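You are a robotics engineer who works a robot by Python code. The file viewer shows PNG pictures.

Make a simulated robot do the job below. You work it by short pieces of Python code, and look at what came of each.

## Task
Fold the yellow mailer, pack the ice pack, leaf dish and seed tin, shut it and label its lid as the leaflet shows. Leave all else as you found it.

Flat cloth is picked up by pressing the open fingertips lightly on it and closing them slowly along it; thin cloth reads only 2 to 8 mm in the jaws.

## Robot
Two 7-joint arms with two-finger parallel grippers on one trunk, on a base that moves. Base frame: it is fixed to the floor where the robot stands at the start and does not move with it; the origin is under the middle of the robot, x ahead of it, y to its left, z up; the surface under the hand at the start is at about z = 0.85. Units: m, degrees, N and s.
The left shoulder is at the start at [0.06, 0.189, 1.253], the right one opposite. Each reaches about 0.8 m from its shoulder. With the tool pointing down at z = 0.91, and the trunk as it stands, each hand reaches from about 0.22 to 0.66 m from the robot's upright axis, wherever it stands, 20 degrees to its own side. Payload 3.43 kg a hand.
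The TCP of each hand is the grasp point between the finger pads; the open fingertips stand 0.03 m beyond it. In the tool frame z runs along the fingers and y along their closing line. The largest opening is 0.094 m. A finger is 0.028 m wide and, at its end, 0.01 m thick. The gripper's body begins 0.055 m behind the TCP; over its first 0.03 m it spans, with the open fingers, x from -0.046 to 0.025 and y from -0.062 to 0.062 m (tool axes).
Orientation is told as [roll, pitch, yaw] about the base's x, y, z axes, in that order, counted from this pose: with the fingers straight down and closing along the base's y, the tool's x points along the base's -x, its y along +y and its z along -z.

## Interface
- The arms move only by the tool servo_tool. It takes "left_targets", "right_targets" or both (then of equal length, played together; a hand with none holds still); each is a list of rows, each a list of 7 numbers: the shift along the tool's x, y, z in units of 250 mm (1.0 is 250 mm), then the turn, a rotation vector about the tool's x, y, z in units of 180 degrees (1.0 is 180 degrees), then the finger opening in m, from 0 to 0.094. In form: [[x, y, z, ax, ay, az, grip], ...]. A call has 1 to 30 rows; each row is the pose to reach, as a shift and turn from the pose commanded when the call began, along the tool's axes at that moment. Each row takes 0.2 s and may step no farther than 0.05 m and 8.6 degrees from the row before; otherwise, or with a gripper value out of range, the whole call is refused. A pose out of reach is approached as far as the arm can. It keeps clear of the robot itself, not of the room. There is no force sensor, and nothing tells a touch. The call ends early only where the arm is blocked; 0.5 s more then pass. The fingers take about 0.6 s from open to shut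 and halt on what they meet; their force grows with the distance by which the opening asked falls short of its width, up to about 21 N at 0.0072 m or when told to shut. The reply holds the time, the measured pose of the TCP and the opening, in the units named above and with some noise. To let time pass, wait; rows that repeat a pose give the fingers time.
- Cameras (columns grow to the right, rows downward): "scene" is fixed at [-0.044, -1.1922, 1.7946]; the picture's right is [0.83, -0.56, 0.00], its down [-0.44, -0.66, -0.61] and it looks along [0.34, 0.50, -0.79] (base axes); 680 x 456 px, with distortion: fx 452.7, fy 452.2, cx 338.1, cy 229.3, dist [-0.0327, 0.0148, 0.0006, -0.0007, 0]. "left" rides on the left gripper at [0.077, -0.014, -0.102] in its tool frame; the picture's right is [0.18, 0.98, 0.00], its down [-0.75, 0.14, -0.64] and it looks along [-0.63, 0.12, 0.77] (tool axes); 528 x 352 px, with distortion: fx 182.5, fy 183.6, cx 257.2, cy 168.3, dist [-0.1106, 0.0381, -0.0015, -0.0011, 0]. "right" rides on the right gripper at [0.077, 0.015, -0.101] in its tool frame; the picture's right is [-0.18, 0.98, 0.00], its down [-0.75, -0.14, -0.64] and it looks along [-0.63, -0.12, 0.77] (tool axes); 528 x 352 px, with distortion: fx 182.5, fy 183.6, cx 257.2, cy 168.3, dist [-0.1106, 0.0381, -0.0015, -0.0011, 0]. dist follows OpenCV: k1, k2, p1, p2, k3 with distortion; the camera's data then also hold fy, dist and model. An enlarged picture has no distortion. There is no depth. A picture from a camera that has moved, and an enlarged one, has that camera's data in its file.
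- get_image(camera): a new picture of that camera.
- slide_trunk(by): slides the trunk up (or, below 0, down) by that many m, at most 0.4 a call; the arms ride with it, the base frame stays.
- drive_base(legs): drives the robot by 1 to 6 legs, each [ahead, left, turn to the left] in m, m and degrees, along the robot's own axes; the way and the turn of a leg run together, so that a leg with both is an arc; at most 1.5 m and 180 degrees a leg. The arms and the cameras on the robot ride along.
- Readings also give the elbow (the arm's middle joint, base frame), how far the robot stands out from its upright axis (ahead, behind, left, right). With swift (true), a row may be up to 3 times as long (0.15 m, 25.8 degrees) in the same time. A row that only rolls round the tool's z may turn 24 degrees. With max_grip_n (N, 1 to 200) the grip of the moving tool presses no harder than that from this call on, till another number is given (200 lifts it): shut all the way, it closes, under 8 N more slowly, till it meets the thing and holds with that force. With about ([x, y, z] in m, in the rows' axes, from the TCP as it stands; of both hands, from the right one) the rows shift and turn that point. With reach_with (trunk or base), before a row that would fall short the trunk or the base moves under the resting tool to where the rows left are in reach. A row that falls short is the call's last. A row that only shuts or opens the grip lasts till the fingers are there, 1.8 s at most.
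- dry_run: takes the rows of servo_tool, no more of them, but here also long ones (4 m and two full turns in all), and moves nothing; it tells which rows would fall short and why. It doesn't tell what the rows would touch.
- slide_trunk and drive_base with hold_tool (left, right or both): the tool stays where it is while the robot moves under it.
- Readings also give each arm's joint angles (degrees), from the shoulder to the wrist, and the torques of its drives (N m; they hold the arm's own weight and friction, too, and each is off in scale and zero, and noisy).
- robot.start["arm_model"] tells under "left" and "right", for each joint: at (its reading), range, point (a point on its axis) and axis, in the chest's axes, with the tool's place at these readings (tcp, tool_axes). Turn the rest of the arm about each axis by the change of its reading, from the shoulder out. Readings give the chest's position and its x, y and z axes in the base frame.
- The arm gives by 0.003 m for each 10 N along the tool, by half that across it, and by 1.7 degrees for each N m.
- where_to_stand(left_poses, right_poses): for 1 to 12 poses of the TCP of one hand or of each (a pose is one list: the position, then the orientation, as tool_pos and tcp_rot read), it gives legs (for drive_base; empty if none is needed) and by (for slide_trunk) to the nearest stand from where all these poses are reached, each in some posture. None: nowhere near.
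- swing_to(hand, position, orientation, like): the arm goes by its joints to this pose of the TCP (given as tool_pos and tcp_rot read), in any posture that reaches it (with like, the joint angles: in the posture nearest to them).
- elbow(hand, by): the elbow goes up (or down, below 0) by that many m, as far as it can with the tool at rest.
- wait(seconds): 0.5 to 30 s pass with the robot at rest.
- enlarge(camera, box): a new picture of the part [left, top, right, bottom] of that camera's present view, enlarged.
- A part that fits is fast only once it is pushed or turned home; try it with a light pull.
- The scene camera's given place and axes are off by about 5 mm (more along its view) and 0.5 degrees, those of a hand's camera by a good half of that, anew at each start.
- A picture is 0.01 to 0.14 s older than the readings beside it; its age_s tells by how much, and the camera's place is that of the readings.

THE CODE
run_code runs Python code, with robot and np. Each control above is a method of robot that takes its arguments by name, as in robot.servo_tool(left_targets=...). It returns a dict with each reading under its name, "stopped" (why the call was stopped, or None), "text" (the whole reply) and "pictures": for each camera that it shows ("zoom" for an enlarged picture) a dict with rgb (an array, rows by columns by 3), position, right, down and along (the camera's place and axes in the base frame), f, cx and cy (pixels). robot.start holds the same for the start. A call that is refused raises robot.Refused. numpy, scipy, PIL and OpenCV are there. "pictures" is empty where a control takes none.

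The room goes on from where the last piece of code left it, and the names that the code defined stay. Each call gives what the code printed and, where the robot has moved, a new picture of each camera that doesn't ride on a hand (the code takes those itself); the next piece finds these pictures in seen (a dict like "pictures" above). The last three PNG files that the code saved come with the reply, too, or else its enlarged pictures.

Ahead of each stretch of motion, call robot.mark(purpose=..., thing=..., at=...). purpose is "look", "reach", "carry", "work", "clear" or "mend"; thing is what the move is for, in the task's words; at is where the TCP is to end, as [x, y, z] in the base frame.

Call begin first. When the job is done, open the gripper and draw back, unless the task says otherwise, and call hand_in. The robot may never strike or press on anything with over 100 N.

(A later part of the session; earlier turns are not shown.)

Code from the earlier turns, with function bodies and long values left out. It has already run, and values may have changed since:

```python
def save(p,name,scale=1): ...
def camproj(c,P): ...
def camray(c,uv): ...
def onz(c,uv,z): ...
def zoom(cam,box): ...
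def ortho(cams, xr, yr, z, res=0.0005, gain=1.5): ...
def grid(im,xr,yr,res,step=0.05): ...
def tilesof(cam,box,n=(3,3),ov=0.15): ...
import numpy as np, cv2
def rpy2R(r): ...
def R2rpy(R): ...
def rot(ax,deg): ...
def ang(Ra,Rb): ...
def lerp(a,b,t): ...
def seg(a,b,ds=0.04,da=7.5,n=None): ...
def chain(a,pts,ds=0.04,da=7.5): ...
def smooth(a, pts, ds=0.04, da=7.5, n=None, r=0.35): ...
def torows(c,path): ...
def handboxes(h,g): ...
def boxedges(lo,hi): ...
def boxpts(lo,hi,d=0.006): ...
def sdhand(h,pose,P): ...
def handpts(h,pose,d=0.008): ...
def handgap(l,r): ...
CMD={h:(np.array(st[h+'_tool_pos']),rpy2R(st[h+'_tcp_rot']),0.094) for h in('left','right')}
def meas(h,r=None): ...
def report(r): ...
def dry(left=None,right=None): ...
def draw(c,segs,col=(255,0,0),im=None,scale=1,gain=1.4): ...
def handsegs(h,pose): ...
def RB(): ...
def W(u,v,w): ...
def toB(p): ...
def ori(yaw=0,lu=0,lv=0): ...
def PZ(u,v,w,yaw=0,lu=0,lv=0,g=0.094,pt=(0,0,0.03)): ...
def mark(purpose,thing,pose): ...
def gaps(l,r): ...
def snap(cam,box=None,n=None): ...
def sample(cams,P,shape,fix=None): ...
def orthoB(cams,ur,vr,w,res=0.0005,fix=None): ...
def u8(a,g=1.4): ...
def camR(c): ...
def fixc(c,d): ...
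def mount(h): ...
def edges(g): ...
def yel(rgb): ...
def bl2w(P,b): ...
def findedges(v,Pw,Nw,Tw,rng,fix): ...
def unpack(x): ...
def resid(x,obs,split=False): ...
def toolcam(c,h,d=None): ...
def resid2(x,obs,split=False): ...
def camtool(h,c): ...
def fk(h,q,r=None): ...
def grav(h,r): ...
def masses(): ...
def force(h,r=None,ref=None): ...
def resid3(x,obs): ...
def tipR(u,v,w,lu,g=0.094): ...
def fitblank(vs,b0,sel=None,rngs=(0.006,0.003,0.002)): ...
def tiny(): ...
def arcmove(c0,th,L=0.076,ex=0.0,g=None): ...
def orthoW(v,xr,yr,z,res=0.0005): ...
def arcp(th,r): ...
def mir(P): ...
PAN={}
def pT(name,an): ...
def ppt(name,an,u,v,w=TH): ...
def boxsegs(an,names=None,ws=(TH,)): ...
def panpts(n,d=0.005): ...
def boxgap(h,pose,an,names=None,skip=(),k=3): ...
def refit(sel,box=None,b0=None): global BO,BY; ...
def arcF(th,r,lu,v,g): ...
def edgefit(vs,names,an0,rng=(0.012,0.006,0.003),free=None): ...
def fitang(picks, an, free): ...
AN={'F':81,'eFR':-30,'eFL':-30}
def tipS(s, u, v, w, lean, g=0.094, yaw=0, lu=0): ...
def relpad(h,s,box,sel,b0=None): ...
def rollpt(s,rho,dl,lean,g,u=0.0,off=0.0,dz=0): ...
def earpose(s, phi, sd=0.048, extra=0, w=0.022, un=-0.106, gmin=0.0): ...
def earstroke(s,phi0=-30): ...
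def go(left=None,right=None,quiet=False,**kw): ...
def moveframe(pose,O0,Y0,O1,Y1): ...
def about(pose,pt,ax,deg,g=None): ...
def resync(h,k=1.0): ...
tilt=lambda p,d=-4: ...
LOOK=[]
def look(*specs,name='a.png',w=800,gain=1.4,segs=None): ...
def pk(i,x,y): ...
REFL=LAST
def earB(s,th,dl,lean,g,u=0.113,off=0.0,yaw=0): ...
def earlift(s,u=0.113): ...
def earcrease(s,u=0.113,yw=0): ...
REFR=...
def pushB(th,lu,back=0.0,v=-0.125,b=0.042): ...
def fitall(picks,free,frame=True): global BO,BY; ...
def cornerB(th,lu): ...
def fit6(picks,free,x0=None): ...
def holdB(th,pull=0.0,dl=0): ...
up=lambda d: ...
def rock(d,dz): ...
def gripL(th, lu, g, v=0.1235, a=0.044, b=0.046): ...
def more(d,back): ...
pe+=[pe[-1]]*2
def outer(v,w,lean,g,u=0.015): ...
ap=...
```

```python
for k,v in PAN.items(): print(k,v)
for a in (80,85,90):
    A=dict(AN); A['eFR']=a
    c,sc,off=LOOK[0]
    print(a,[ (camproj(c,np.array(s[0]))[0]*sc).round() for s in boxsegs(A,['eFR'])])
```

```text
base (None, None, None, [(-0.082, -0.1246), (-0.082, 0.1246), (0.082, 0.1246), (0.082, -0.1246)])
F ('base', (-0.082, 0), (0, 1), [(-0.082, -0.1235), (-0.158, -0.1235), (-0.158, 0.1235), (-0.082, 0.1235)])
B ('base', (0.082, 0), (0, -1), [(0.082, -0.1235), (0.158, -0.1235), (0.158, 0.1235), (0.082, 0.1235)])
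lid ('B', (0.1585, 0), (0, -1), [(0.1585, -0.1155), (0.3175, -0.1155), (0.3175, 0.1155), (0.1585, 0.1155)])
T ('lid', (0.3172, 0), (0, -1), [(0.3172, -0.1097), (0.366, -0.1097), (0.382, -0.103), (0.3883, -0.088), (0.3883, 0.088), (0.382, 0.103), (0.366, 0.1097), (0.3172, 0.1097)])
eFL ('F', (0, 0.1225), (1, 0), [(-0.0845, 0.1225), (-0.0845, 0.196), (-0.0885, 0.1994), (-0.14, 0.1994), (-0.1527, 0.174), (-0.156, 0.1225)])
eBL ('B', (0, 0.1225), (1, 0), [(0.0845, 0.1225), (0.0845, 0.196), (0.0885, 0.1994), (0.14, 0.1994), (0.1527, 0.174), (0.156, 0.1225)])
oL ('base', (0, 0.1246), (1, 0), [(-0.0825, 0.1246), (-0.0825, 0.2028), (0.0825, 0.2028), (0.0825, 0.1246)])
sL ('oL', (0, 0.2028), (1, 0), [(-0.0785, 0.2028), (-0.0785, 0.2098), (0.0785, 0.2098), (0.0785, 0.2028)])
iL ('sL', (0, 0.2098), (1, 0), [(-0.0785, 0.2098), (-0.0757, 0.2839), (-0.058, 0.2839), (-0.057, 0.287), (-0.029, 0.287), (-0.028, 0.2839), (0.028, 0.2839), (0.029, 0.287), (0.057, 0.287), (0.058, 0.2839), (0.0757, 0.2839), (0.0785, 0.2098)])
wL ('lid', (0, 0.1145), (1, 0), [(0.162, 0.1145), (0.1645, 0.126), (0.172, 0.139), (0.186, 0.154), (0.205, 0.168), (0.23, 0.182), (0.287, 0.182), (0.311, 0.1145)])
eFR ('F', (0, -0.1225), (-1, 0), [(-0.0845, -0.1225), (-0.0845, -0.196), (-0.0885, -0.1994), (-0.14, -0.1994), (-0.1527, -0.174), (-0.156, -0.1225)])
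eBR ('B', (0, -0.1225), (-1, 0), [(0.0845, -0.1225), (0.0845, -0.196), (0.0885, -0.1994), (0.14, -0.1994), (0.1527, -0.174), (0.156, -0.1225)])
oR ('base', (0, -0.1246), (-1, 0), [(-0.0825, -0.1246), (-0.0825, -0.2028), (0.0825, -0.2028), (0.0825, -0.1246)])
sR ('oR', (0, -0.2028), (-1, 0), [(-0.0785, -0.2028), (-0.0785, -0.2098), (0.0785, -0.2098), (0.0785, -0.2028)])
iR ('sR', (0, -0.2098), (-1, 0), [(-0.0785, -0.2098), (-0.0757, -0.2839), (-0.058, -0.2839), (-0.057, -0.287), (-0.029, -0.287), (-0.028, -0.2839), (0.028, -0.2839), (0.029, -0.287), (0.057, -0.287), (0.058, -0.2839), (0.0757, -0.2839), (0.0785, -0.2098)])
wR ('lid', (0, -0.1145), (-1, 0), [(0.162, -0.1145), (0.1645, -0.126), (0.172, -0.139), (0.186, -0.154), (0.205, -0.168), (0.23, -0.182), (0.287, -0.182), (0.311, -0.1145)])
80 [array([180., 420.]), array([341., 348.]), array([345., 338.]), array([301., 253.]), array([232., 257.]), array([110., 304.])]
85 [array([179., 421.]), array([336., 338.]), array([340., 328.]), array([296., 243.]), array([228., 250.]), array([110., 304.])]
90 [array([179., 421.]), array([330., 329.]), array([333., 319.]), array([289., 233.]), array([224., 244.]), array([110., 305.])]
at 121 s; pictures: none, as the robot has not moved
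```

```python
AN['eFR']=83
def prof(th,r,n):
    t=np.radians(th); return np.array([-0.1246-r*np.cos(t)+n*np.sin(t),0.0015+r*np.sin(t)+n*np.cos(t)])
def rollkey(th,lam,d,e):
    l=np.radians(lam); nn=np.array([np.cos(l),np.sin(l)]); tt=np.array([np.sin(l),-np.cos(l)])
    P1=prof(th,0.0793,-0.0015); P2=prof(th,0.0847,0.004)
    off=min(nn@P1,nn@P2)+e
    return nn*off+tt*(tt@P2+d)
KEY=[(0,12,0.004,0.002,0.045),(2,18,0.004,0.003,0.047),(6,25,0.006,0.003,0.052),(11,32,0.009,0.003,0.062),(17,39,0.013,0.002,0.072),(25,45,0.017,0.001,0.082),(35,45,0.021,0.0,0.094)]
up=[]
for th,lam,d,e,g in KEY:
    v,w=rollkey(th,lam,d,e); up.append((th,v,w,lam,g))
for th,r_ in [(47,0.063),(60,0.061),(73,0.061),(84,0.061),(90,0.061)]:
    v,w=prof(th,r_,-0.0015); up.append((th,v,w,45,0.094))
for th,v,w,lam,g in up:
    A=dict(AN); A['oR']=th; P=outer(v,w,lam,g); l=np.radians(lam)
    print(th,np.round([v,w],4),lam,g,'inner tip',np.round([v+g*np.cos(l),w+g*np.sin(l)],3),boxgap('right',P,A,['iR','eFR','eBR','B','F','lid','wR'],k=3))
print(boxgap('right',ap[-1],AN,['iR','eFR','eBR','B','F','lid','wR']))
print(handboxes('right',0.045))
```

```text
0 [-0.2065  0.002 ] 12 0.045 inner tip [-0.162  0.011] [(-1.8, 'iR', 'f-t'), (19.8, 'eBR', 'f+t'), (23.0, 'wR', 'motor')]
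2 [-0.205   0.0056] 18 0.047 inner tip [-0.16  0.02] [(-2.6, 'iR', 'f-t'), (17.9, 'eBR', 'f+t'), (21.0, 'eFR', 'f+t')]
6 [-0.2032  0.0102] 25 0.052 inner tip [-0.156  0.032] [(-2.5, 'iR', 'f-t'), (14.0, 'eBR', 'f+t'), (18.8, 'eFR', 'f+t')]
11 [-0.1997  0.0155] 32 0.062 inner tip [-0.147  0.048] [(-2.3, 'iR', 'f-t'), (5.7, 'eBR', 'f+t'), (18.2, 'eFR', 'f+t')]
17 [-0.1959  0.0203] 39 0.072 inner tip [-0.14   0.066] [(0.4, 'iR', 'f-t'), (2.0, 'eBR', 'f+t'), (21.3, 'eFR', 'f+t')]
25 [-0.1893  0.0273] 45 0.082 inner tip [-0.131  0.085] [(3.2, 'iR', 'f-t'), (12.7, 'eBR', 'f+t'), (25.1, 'eFR', 'f+t')]
35 [-0.18    0.0353] 45 0.094 inner tip [-0.114  0.102] [(5.4, 'iR', 'f-t'), (24.3, 'wR', 'motor'), (31.9, 'eBR', 'f+t')]
47 [-0.1687  0.0466] 45 0.094 inner tip [-0.102  0.113] [(7.1, 'iR', 'f-t'), (22.3, 'wR', 'motor'), (35.7, 'eBR', 'f-t')]
60 [-0.1564  0.0536] 45 0.094 inner tip [-0.09  0.12] [(7.1, 'iR', 'f+t'), (22.0, 'wR', 'motor'), (23.5, 'eBR', 'f-t')]
73 [-0.1439  0.0594] 45 0.094 inner tip [-0.077  0.126] [(11.0, 'eBR', 'f-t'), (15.4, 'iR', 'f-t'), (21.6, 'eFR', 'f-t')]
84 [-0.1325  0.062 ] 45 0.094 inner tip [-0.066  0.128] [(-0.1, 'eBR', 'f-t'), (18.0, 'iR', 'f-t'), (18.7, 'eFR', 'f-t')]
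90 [-0.1261  0.0625] 45 0.094 inner tip [-0.06   0.129] [(-4.3, 'eBR', 'f-t'), (17.7, 'eFR', 'f-t'), (19.2, 'iR', 'f-t')]
[(8.4, 'iR', 'f-t'), (24.6, 'wR', 'motor'), (29.8, 'eBR', 'f+b')]
{'f+t': ([-0.014, 0.0225, 0.005], [0.014, 0.0325, 0.03]), 'f+b': ([-0.014, 0.0225, -0.055], [0.014, 0.0375, 0.005]), 'f-t': ([-0.014, -0.0325, 0.005], [0.014, -0.0225, 0.03]), 'f-b': ([-0.014, -0.0375, -0.055], [0.014, -0.0225, 0.005]), 'body': ([-0.025, -0.05, -0.072], [0.025, 0.05, -0.055]), 'body2': ([-0.028, -0.05, -0.105], [0.028, 0.05, -0.072]), 'motor': ([-0.047, -0.025, -0.115], [-0.02, 0.025, -0.06]), 'wrist': ([-0.038, -0.038, -0.165], [0.038, 0.038, -0.105]), 'j6': ([-0.042, -0.042, -0.245], [0.042, 0.042, -0.165]), 'cam': ([0.062, -0.004, -0.135], [0.108, 0.036000000000000004, -0.09]), 'stalk': ([0.03, -0.002, -0.15], [0.08, 0.018000000000000002, -0.11])}
at 121 s; pictures: none, as the robot has not moved
```

```python
r=go(right=ap[3:])
look(('scene',[235,110,325,170]),('right',None),('right',[140,60,340,230]),segs=boxsegs(AN,['eFR','eBR','base','oR','sR','iR']))
```

```text
t 122.7 stopped None
  left [0.4328 0.0475 0.9016] [-0.1, -32.6, -3.8] gap 0.0068 | meas-cmd mm [-0.6 -2.   0.7] deg 0.2 
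     q [-26.8, 13.9, 96.6, 51.1, -134.8, 17.0, 155.8] tau [0.37, -7.35, -7.26, -1.25, -0.01, -0.22, 0.02]
  right [ 0.4026 -0.2709  0.8954] [9.8, -0.2, -3.8] gap 0.0453 | meas-cmd mm [ 1.1 -0.  -0.4] deg 0.4 
     q [19.0, 53.1, 20.7, 99.1, 45.7, 13.5, -60.3] tau [0.21, -13.63, -7.32, -1.46, 0.18, 0.02, 0.02]
at 123 s; pictures: scene, a.png
```

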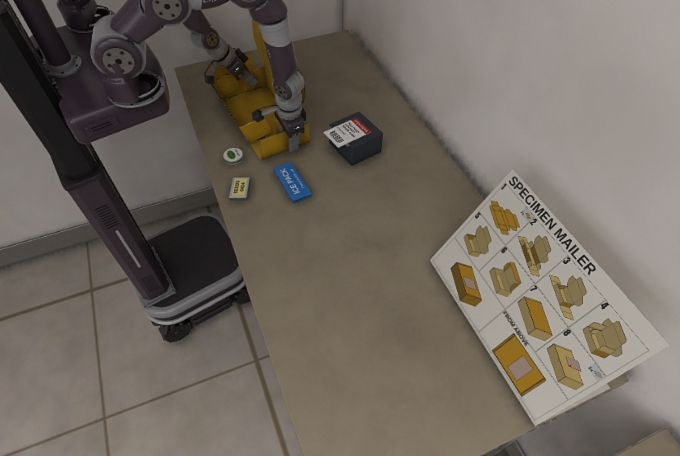

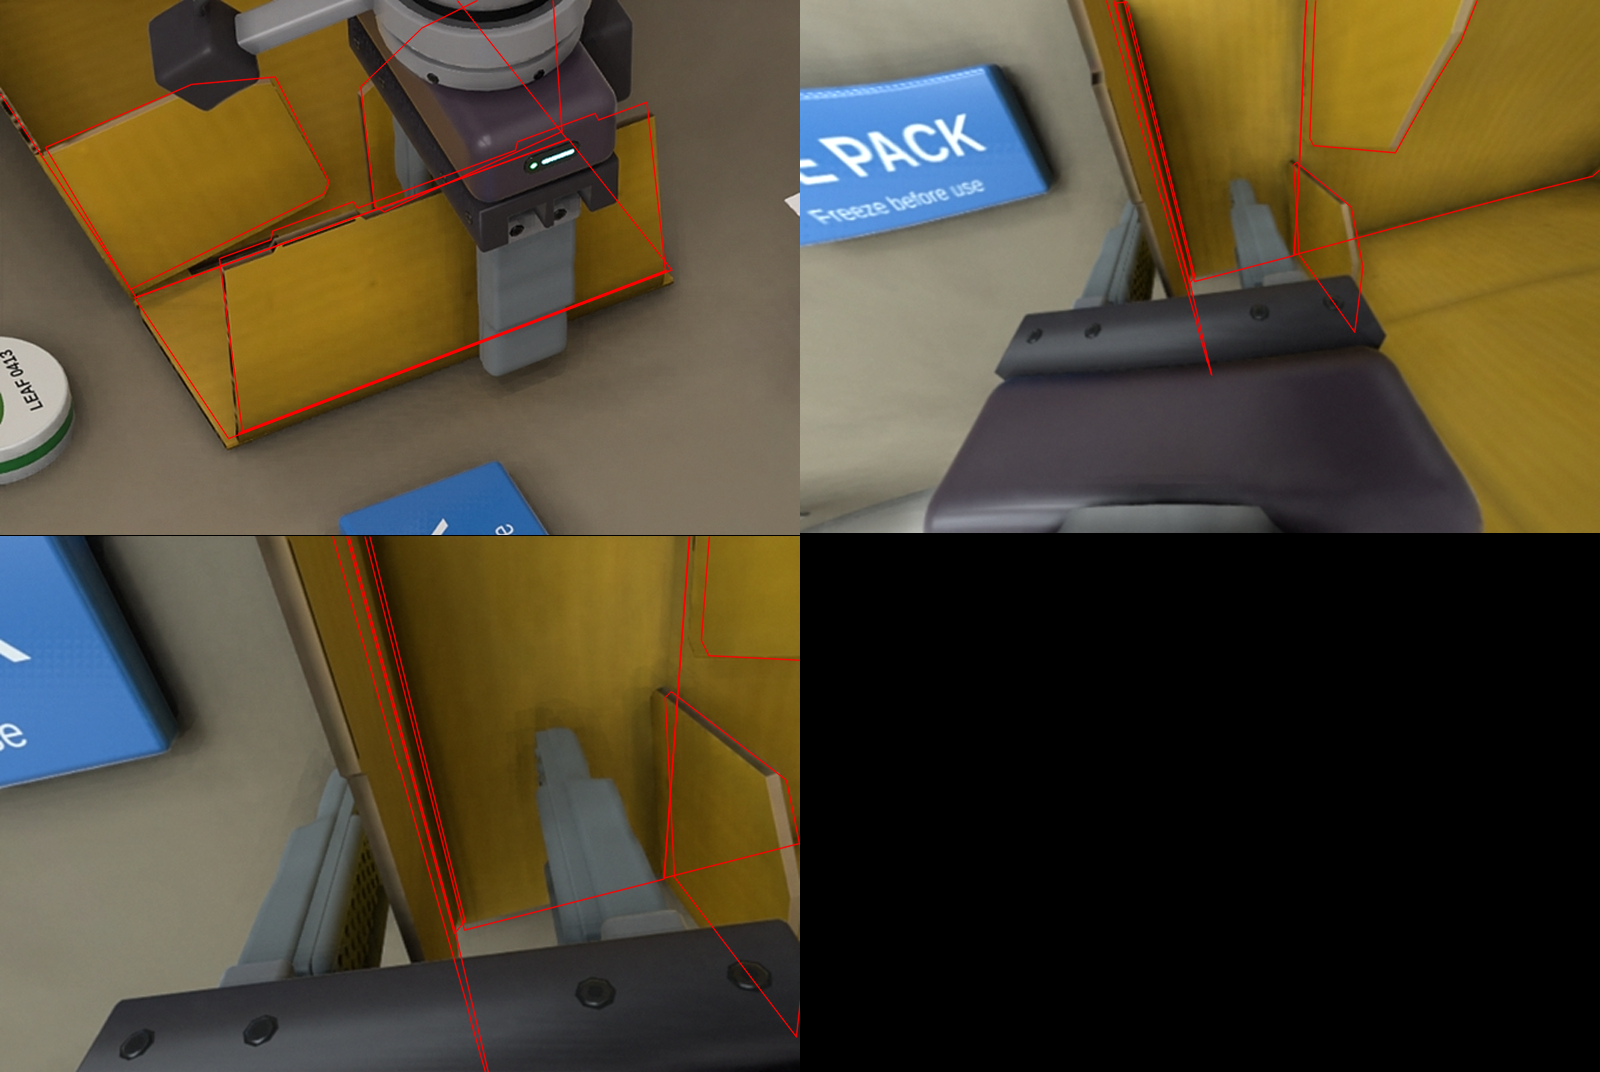

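```python
p1=[outer(-0.2130,0.0015,11,0.045)]+[outer(v,w,lam,g) for th,v,w,lam,g in up[:7]]
L0=CMD['left']; pl=[(L0[0]+np.array([0,0,-0.002*min(1,(i+1)/3)]),L0[1],0.0) for i in range(len(p1))]
print(dry(pl,p1))
mark('work','yellow mailer: right side wall',p1[-1])
r=go(pl,p1,max_grip_n=200)
print(force('right',ref=REFR),force('left',ref=REFL))
AN['oR']=35
look(('scene',[225,85,345,165]),('scene',[205,30,345,123]),('left',None),('right',None),segs=boxsegs(AN,['eFR','eBR','base','oR','sR','iR']))
```

```text
every row is in reach
t 124.9 stopped None
  left [0.4323 0.0495 0.9014] [-0.2, -32.7, -3.6] gap 0.0068 | meas-cmd mm [-1.1  0.   2.5] deg 0.3 
     q [-26.6, 15.7, 92.9, 55.0, -139.2, 18.5, 160.3] tau [-0.01, -7.42, -7.27, -1.49, -0.2, -0.29, 0.01]
  right [ 0.4029 -0.2392  0.9398] [44.6, -0.5, -3.9] gap 0.094 | meas-cmd mm [-0.9 -0.8 -0.3] deg 0.7 
     q [30.1, 54.8, 23.7, 89.3, 54.7, 50.8, -76.3] tau [0.1, -13.1, -7.98, -1.77, 0.03, 0.99, 0.08]
[ 0.5 -1.2 -1.8] [-5.5  2.7 12.7]
at 125 s; pictures: scene, a.png
```

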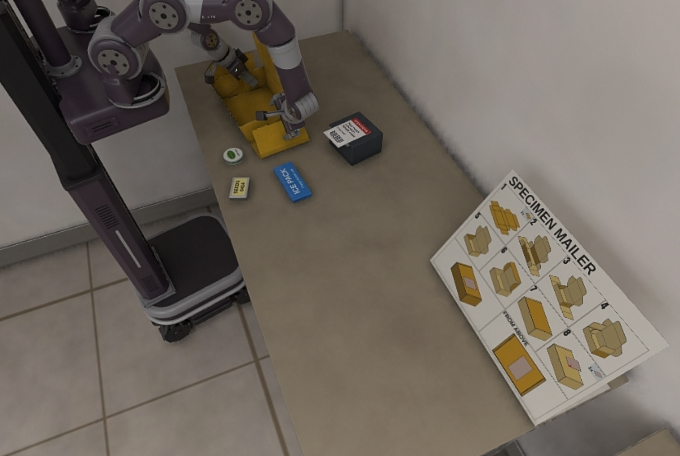

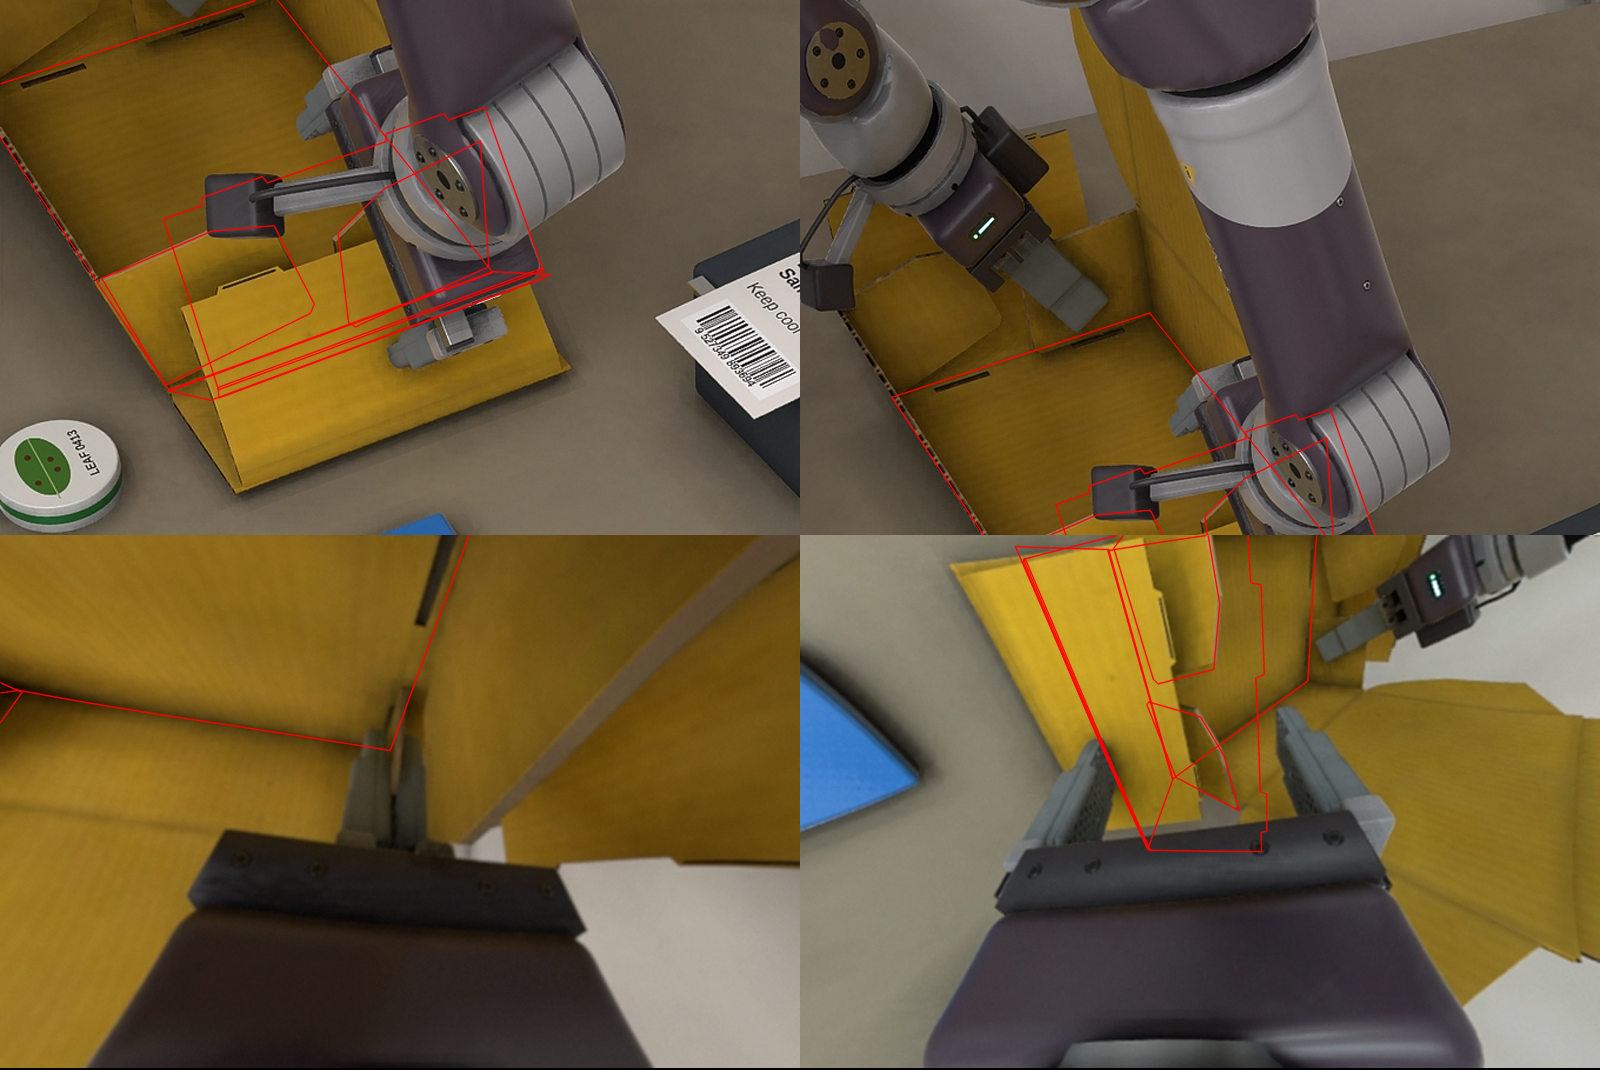

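```python
AN['oR']=0; AN['sR']=60; AN['iR']=62
look(('scene',[235,120,295,165]),('scene',[280,115,325,149]),('right',[80,0,300,200]),('right',None),segs=[])
```

```text
at 125 s; pictures: a.png
```

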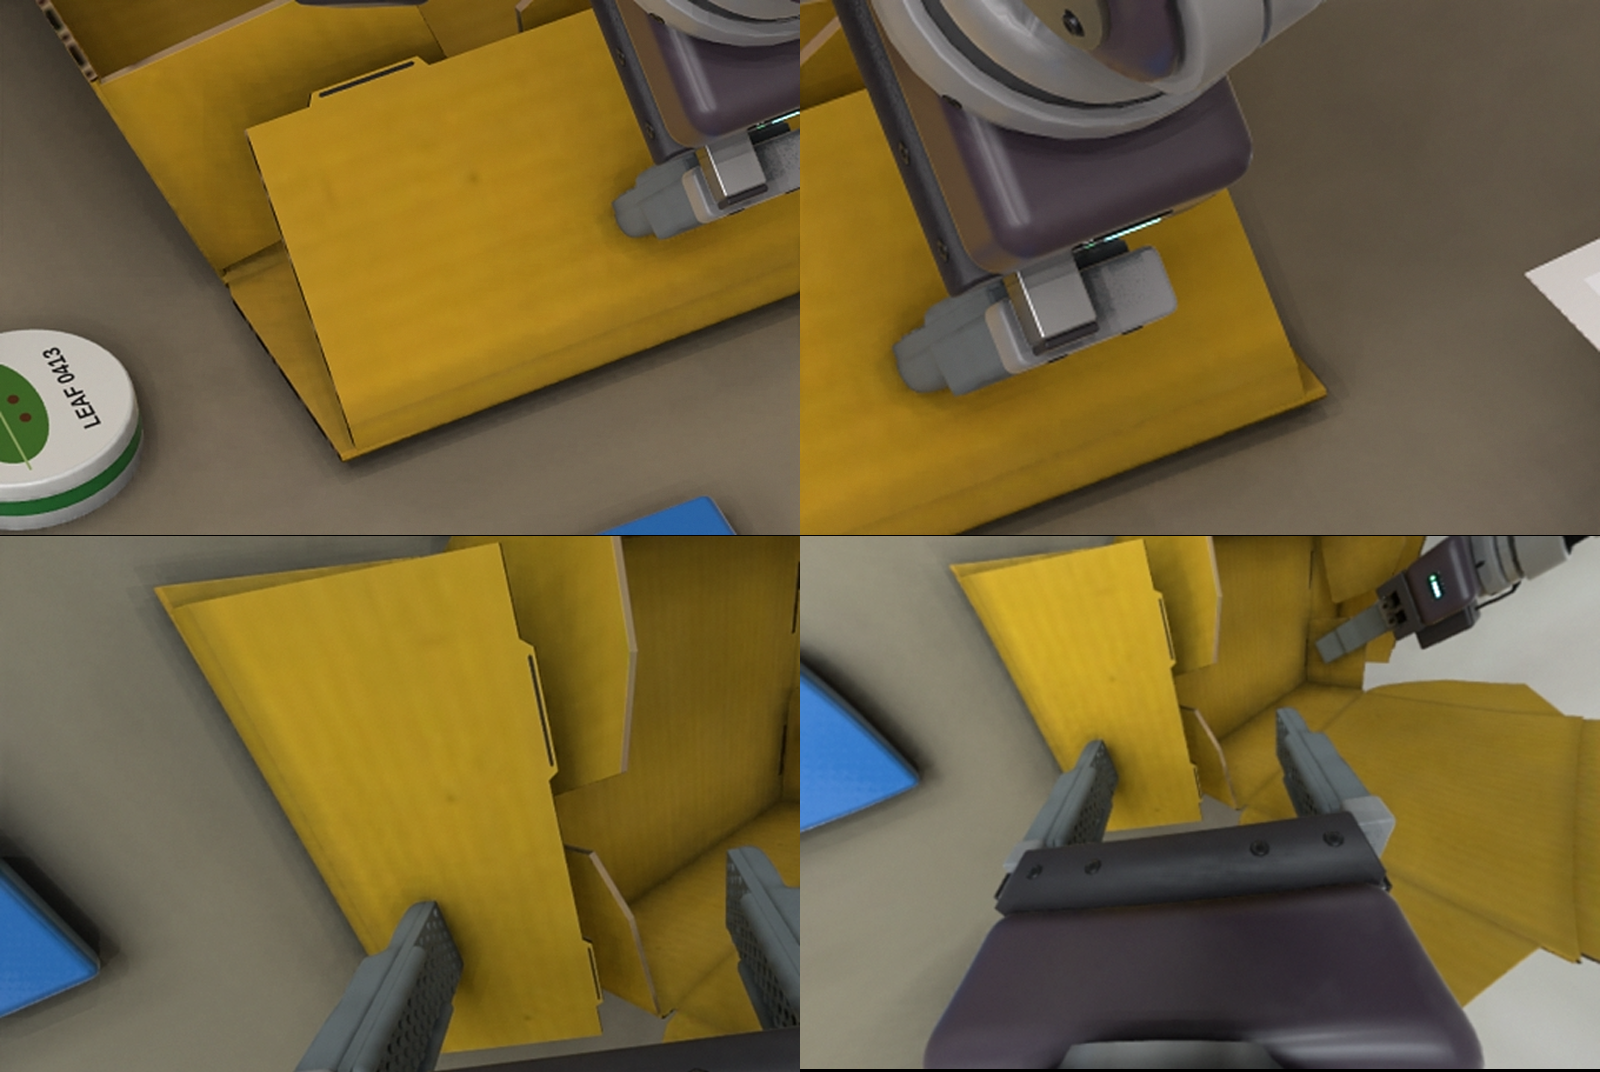

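```python
P=[pk(0,343,461)+('oR',(-0.0825,-0.2028,0)),pk(1,1327,395)+('oR',(0.0825,-0.2028,0)),pk(0,248,129)+('iR',(-0.0757,-0.2839,0)),
   pk(2,156,587)+('oR',(-0.0825,-0.2028,0)),pk(2,499,543)+('iR',(-0.0757,-0.2839,0)),pk(2,602,1033)+('iR',(0.0757,-0.2839,0)),pk(0,228,286)+('base',(-0.082,-0.1246,0.002)),
   pk(0,100,82)+('F',(-0.158,-0.1235,0.0)),pk(3,1307,683)+('base',(0.0805,0.123,0.003))]
fitall(P,['oR','sR','iR','F'])
look(('scene',[225,85,345,165]),('scene',[205,30,345,123]),('left',None),('right',None),segs=boxsegs(AN,['eFR','eBR','base','oR','sR','iR','B','F']))
```

```text
frame [ 0.4011 -0.0705  0.8503] -4.83 {'oR': 4.2, 'sR': 109.4, 'iR': 22.8, 'F': 76.5} res mm [-1.7 -0.6 -1.8 -0.2 -2.6  0.1 -1.2  2.   0.1  0.4 -0.2  0.4 -2.3 -1.6
 -0.5 -1.3 -1.  -0.1]
at 125 s; pictures: a.png
```

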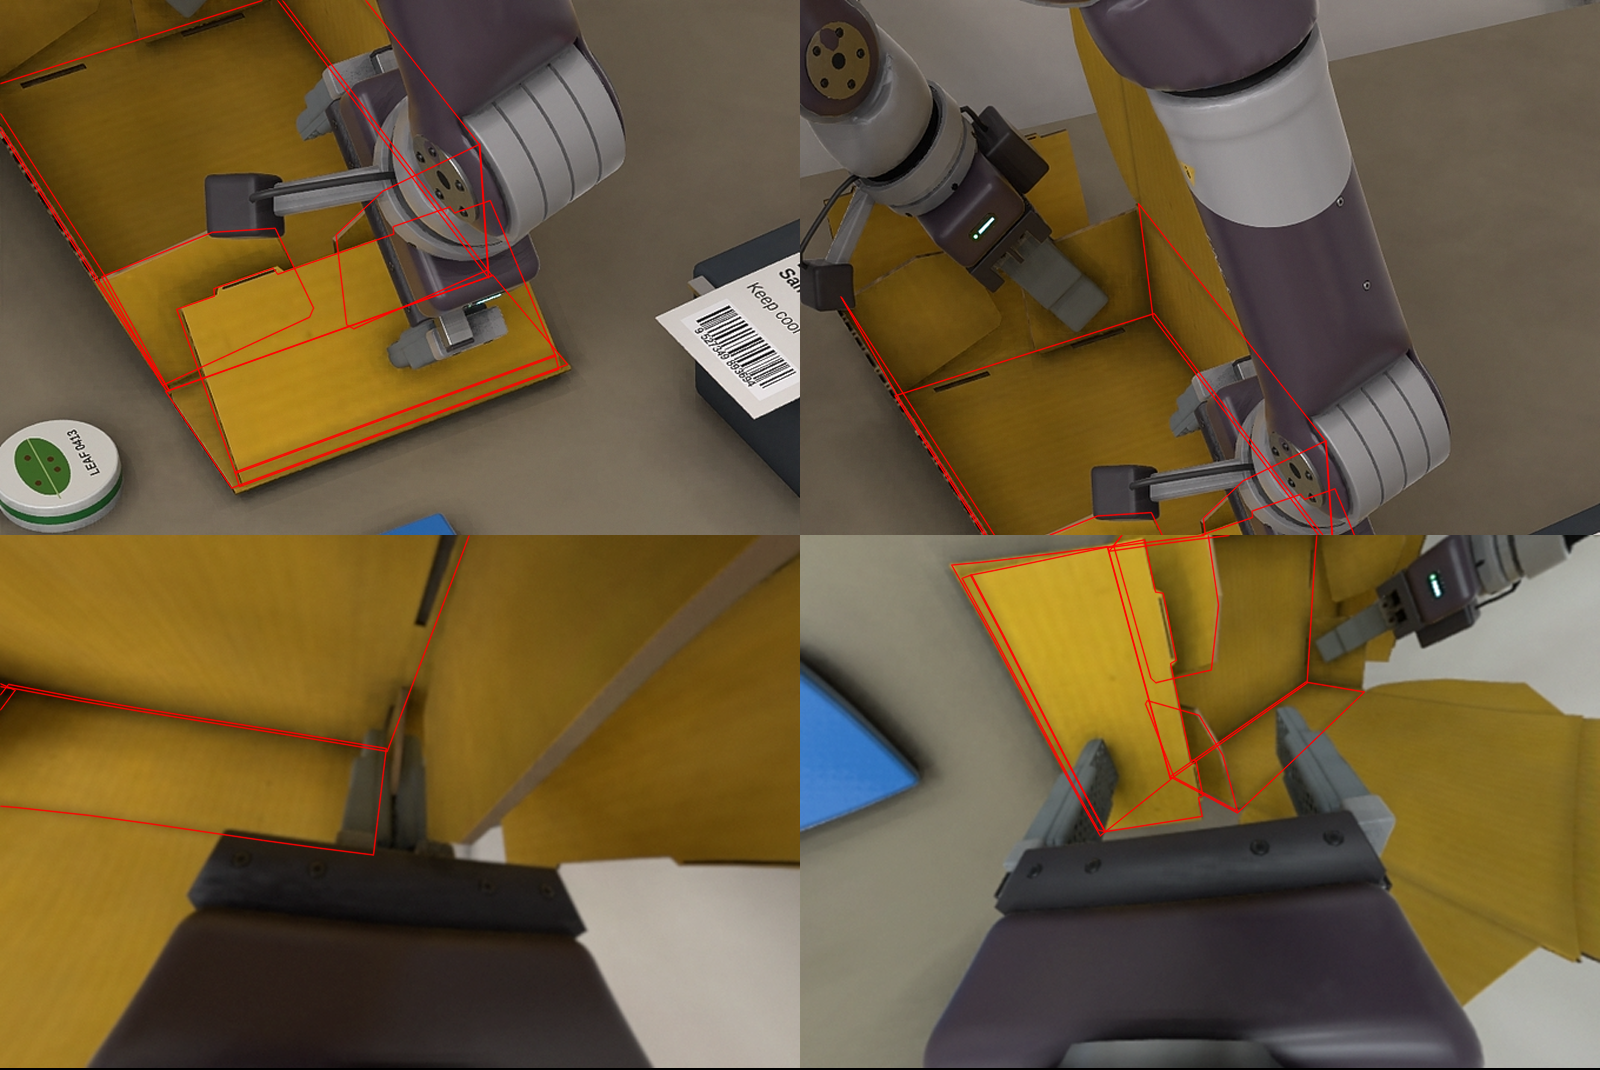

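```python
def wallpt(th,phi,l):
    h=prof(th,0.0782,0.007); f=np.radians(phi); return h+l*np.array([np.sin(f),np.cos(f)])
def pinchR(th,phi,g,u=0.0,l=0.053): v,w=wallpt(th,phi,l); return PZ(u,v,w,lv=-phi,g=g)
pa=smooth(CMD['right'],[outer(-0.197,0.056,29,0.088,u=0.008),outer(-0.213,0.066,5,0.062,u=0.002),pinchR(0,14,0.034)],da=8)
A=dict(AN); A.update(oR=0,sR=90,iR=14)
for p in pa: print(toB(p[0]+p[1][:,2]*0.03).round(3),round(p[2],3),boxgap('right',p,A,['iR','eFR','eBR','B','F','lid','wR'],k=2))
pc=[pinchR(th,ph,0) for th,ph in [(6,20),(15,27),(27,33),(39,38),(50,41),(58,42),(60,42)]]
for p,(th,ph) in zip(pc,[(6,20),(15,27),(27,33),(39,38),(50,41),(58,42),(60,42)]):
    A.update(oR=th,sR=90+ph-th-10,iR=10); print(th,boxgap('right',p,A,['eFR','eBR','B','F','lid','wR'],k=2),gaps([CMD['left']],[p]))
print(dry(None,pa+pc))
```

```text
[ 0.015 -0.149  0.07 ] 0.093 [(-4.5, 'iR', 'f-t'), (23.0, 'wR', 'motor')]
[ 0.011 -0.154  0.074] 0.09 [(-1.7, 'iR', 'f-t'), (26.7, 'wR', 'motor')]
[ 0.008 -0.161  0.075] 0.085 [(6.2, 'iR', 'f-t'), (24.0, 'eBR', 'f+t')]
[ 0.006 -0.168  0.073] 0.077 [(12.9, 'iR', 'f-t'), (16.3, 'eFR', 'f+t')]
[ 0.004 -0.175  0.071] 0.069 [(11.6, 'eFR', 'f+t'), (12.2, 'eBR', 'f+t')]
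[ 0.002 -0.181  0.068] 0.061 [(10.9, 'eBR', 'f+t'), (11.5, 'eFR', 'f+t')]
[ 0.001 -0.185  0.065] 0.05 [(17.5, 'eBR', 'f+t'), (17.8, 'eFR', 'f+t')]
[ 0.    -0.188  0.061] 0.039 [(17.1, 'iR', 'f-t'), (18.7, 'eFR', 'f+b')]
[-0.   -0.19  0.06] 0.034 [(15.5, 'iR', 'f-t'), (20.5, 'eFR', 'f+b')]
6 [(29.9, 'eFR', 'f+b'), (34.8, 'eBR', 'f+b')] (np.float64(0.1369), 'j6', 0)
15 [(23.6, 'eFR', 'f+b'), (30.5, 'eBR', 'f+b')] (np.float64(0.0994), 'j6', 0)
27 [(22.1, 'eFR', 'f+t'), (27.7, 'eBR', 'f+t')] (np.float64(0.0671), 'j6', 0)
39 [(19.1, 'eFR', 'f+t'), (26.5, 'eBR', 'f+t')] (np.float64(0.0415), 'j6', 0)
50 [(24.8, 'eFR', 'f+t'), (31.4, 'eBR', 'f+t')] (np.float64(0.0279), 'j6', 0)
58 [(32.2, 'eFR', 'f+t'), (37.2, 'eBR', 'f+t')] (np.float64(0.0218), 'j6', 0)
60 [(34.3, 'eFR', 'f+t'), (38.9, 'lid', 'motor')] (np.float64(0.0212), 'j6', 0)
every row is in reach
at 125 s; pictures: scene
```

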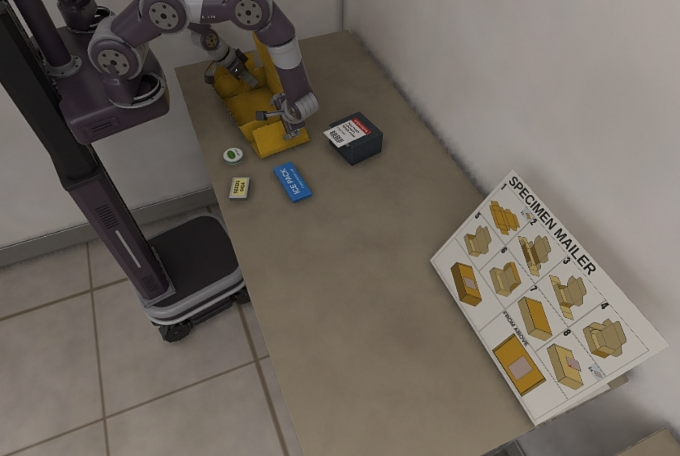

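```python
mark('mend','yellow mailer: right side wall',pa[-1])
r=go(right=pa)
AN.update(oR=0,sR=90,iR=14)
look(('scene',[235,110,325,170]),('right',None),segs=boxsegs(AN,['eFR','eBR','base','oR','sR','iR']))
```

```text
t 127.8 stopped None
  left [0.4326 0.0495 0.9009] [-0.2, -32.7, -3.9] gap 0.0068 | meas-cmd mm [-0.8  0.   2. ] deg 0.2 
     q [-26.6, 15.8, 92.8, 54.9, -139.3, 18.4, 160.2] tau [0.51, -7.73, -7.13, -1.49, -0.07, 0.02, 0.11]
  right [ 0.3861 -0.2525  0.9388] [-13.8, -0.2, -4.5] gap 0.0335 | meas-cmd mm [ 0.4  0.1 -0.5] deg 0.4 
     q [2.5, 34.6, 37.7, 98.9, -57.3, 16.5, 58.3] tau [-0.57, -12.0, -7.72, -1.95, -0.2, 0.18, 0.1]
at 128 s; pictures: scene, a.png
```

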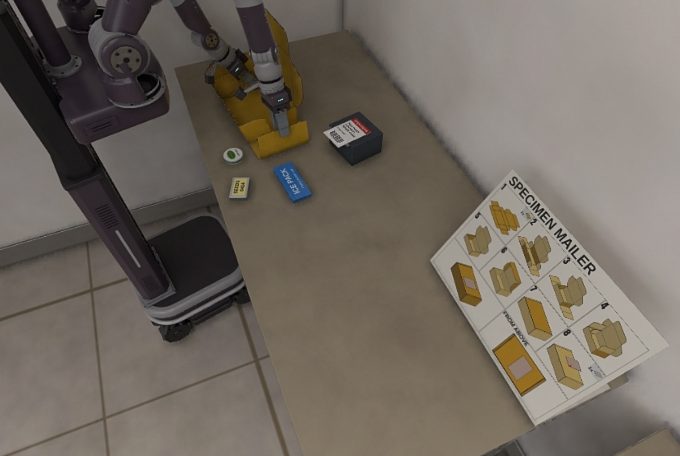

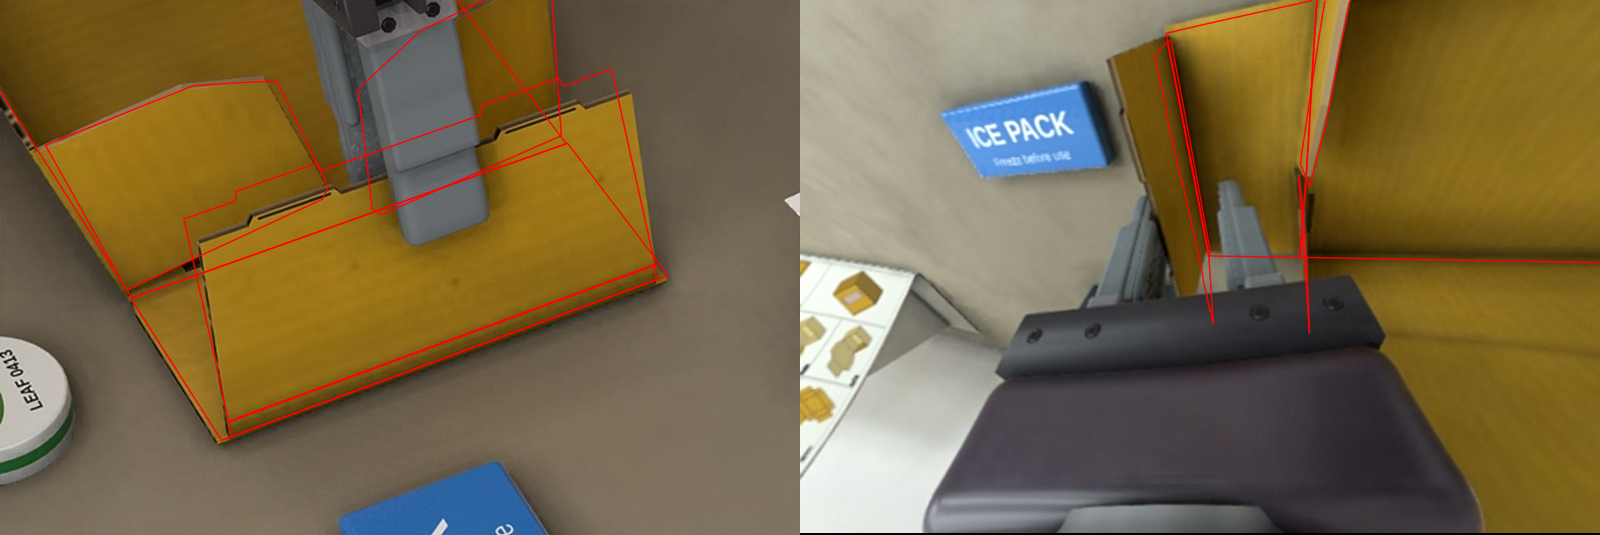

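```python
K=[(5,19),(13,25),(24,30),(36,34),(47,36),(55,37)]
pc=[pinchR(0,14,0)]+[pinchR(th,ph,0) for th,ph in K]
mark('work','yellow mailer: right side wall',pc[-1])
r=go(right=pc)
print(force('right',ref=REFR),force('left',ref=REFL))
AN.update(oR=55,sR=62,iR=10)
look(('scene',[225,85,345,165]),('scene',[205,30,345,123]),('left',None),('right',None),segs=boxsegs(AN,['eFR','eBR','base','oR','sR','iR']))
```

```text
t 129.9 stopped None
  left [0.4327 0.0494 0.9011] [-0.2, -32.6, -3.7] gap 0.0068 | meas-cmd mm [-0.7 -0.1  2.2] deg 0.3 
     q [-26.7, 16.0, 92.7, 54.8, -139.1, 18.5, 160.2] tau [-0.02, -7.18, -6.33, -1.33, -0.21, -0.46, 0.08]
  right [ 0.3908 -0.1825  0.9855] [-37.2, -0.2, -5.1] gap 0.0023 | meas-cmd mm [-0.7  1.4 -0.7] deg 0.4 
     q [-20.8, 35.7, 36.2, 91.7, -48.9, 46.5, 69.7] tau [-1.53, -11.68, -8.39, -2.71, -0.38, -0.47, -0.07]
[-0.7 -2.1  2.9] [-5.7  2.7 14.4]
at 130 s; pictures: scene, a.png
```

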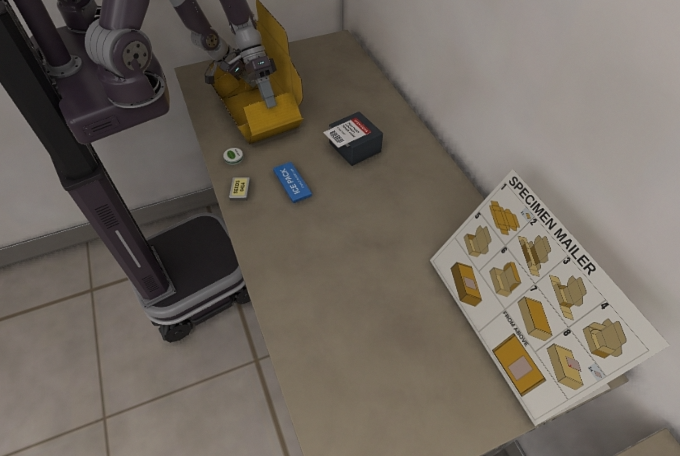

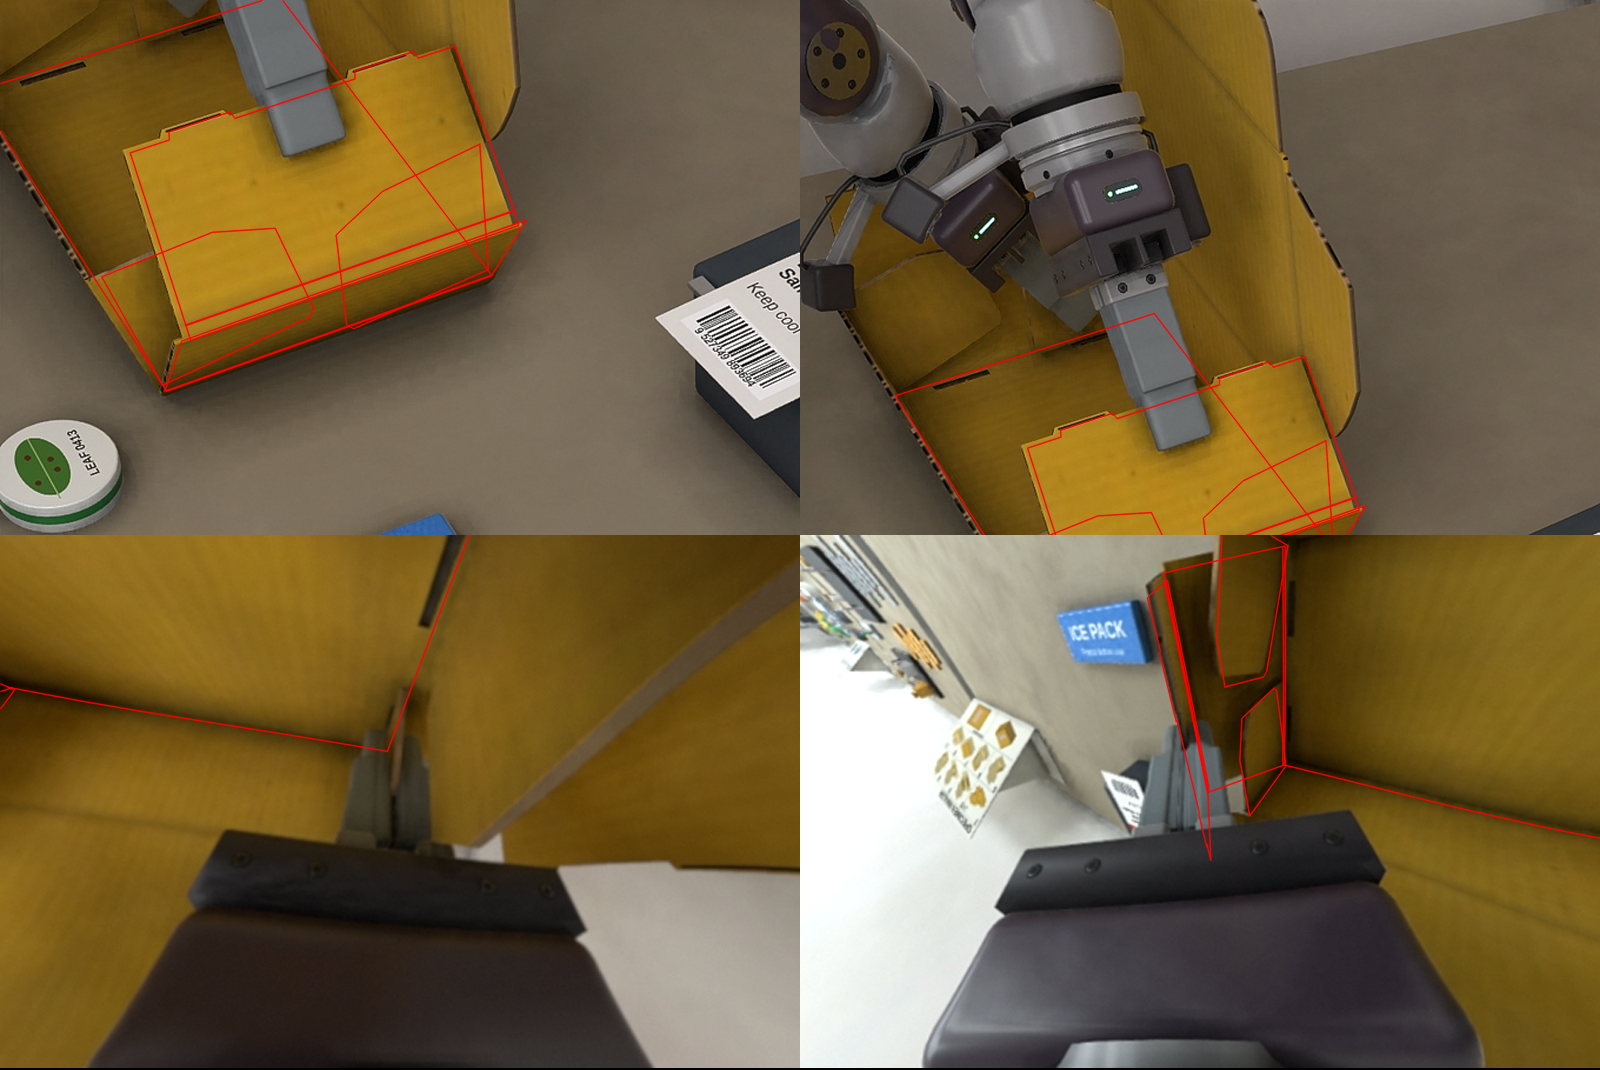

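```python
pd=smooth(CMD['right'],[PZ(0,-0.160,0.110,lv=-18,g=0.06),PZ(0,-0.185,0.094,lv=10,g=0.092)],da=8)
for p in pd: print(toB(p[0]+p[1][:,2]*0.03).round(3),round(p[2],3))
mark('reach','yellow mailer: right side wall',pd[-1])
r=go(right=pd)
AN.update(oR=25,sR=70,iR=15)
look(('scene',[225,95,335,168]),('scene',[205,30,345,123]),('left',None),('right',None),segs=boxsegs(AN,['eFR','eBR','base','oR','sR','iR','B','lid','wR']))
```

```text
[ 0.    -0.138  0.111] 0.012
[-0.    -0.149  0.11 ] 0.037
[ 0.    -0.16   0.108] 0.057
[-0.    -0.168  0.104] 0.07
[-0.    -0.175  0.1  ] 0.079
[ 0.    -0.182  0.096] 0.088
[-0.    -0.185  0.094] 0.092
t 131.9 stopped None
  left [0.4327 0.0492 0.901 ] [-0.2, -32.6, -3.6] gap 0.0068 | meas-cmd mm [-0.7 -0.3  2.1] deg 0.3 
     q [-26.7, 16.0, 92.7, 54.9, -139.0, 18.5, 160.2] tau [-0.26, -6.75, -7.4, -1.42, -0.1, -0.33, -0.02]
  right [ 0.3858 -0.2601  0.973 ] [10.0, -0.2, -4.9] gap 0.0915 | meas-cmd mm [ 0.7 -0.  -0.8] deg 0.2 
     q [18.3, 35.8, 23.7, 108.4, 35.2, 17.2, -47.5] tau [-0.23, -12.17, -7.92, -1.85, -0.11, -0.07, 0.09]
at 132 s; pictures: scene, a.png
```

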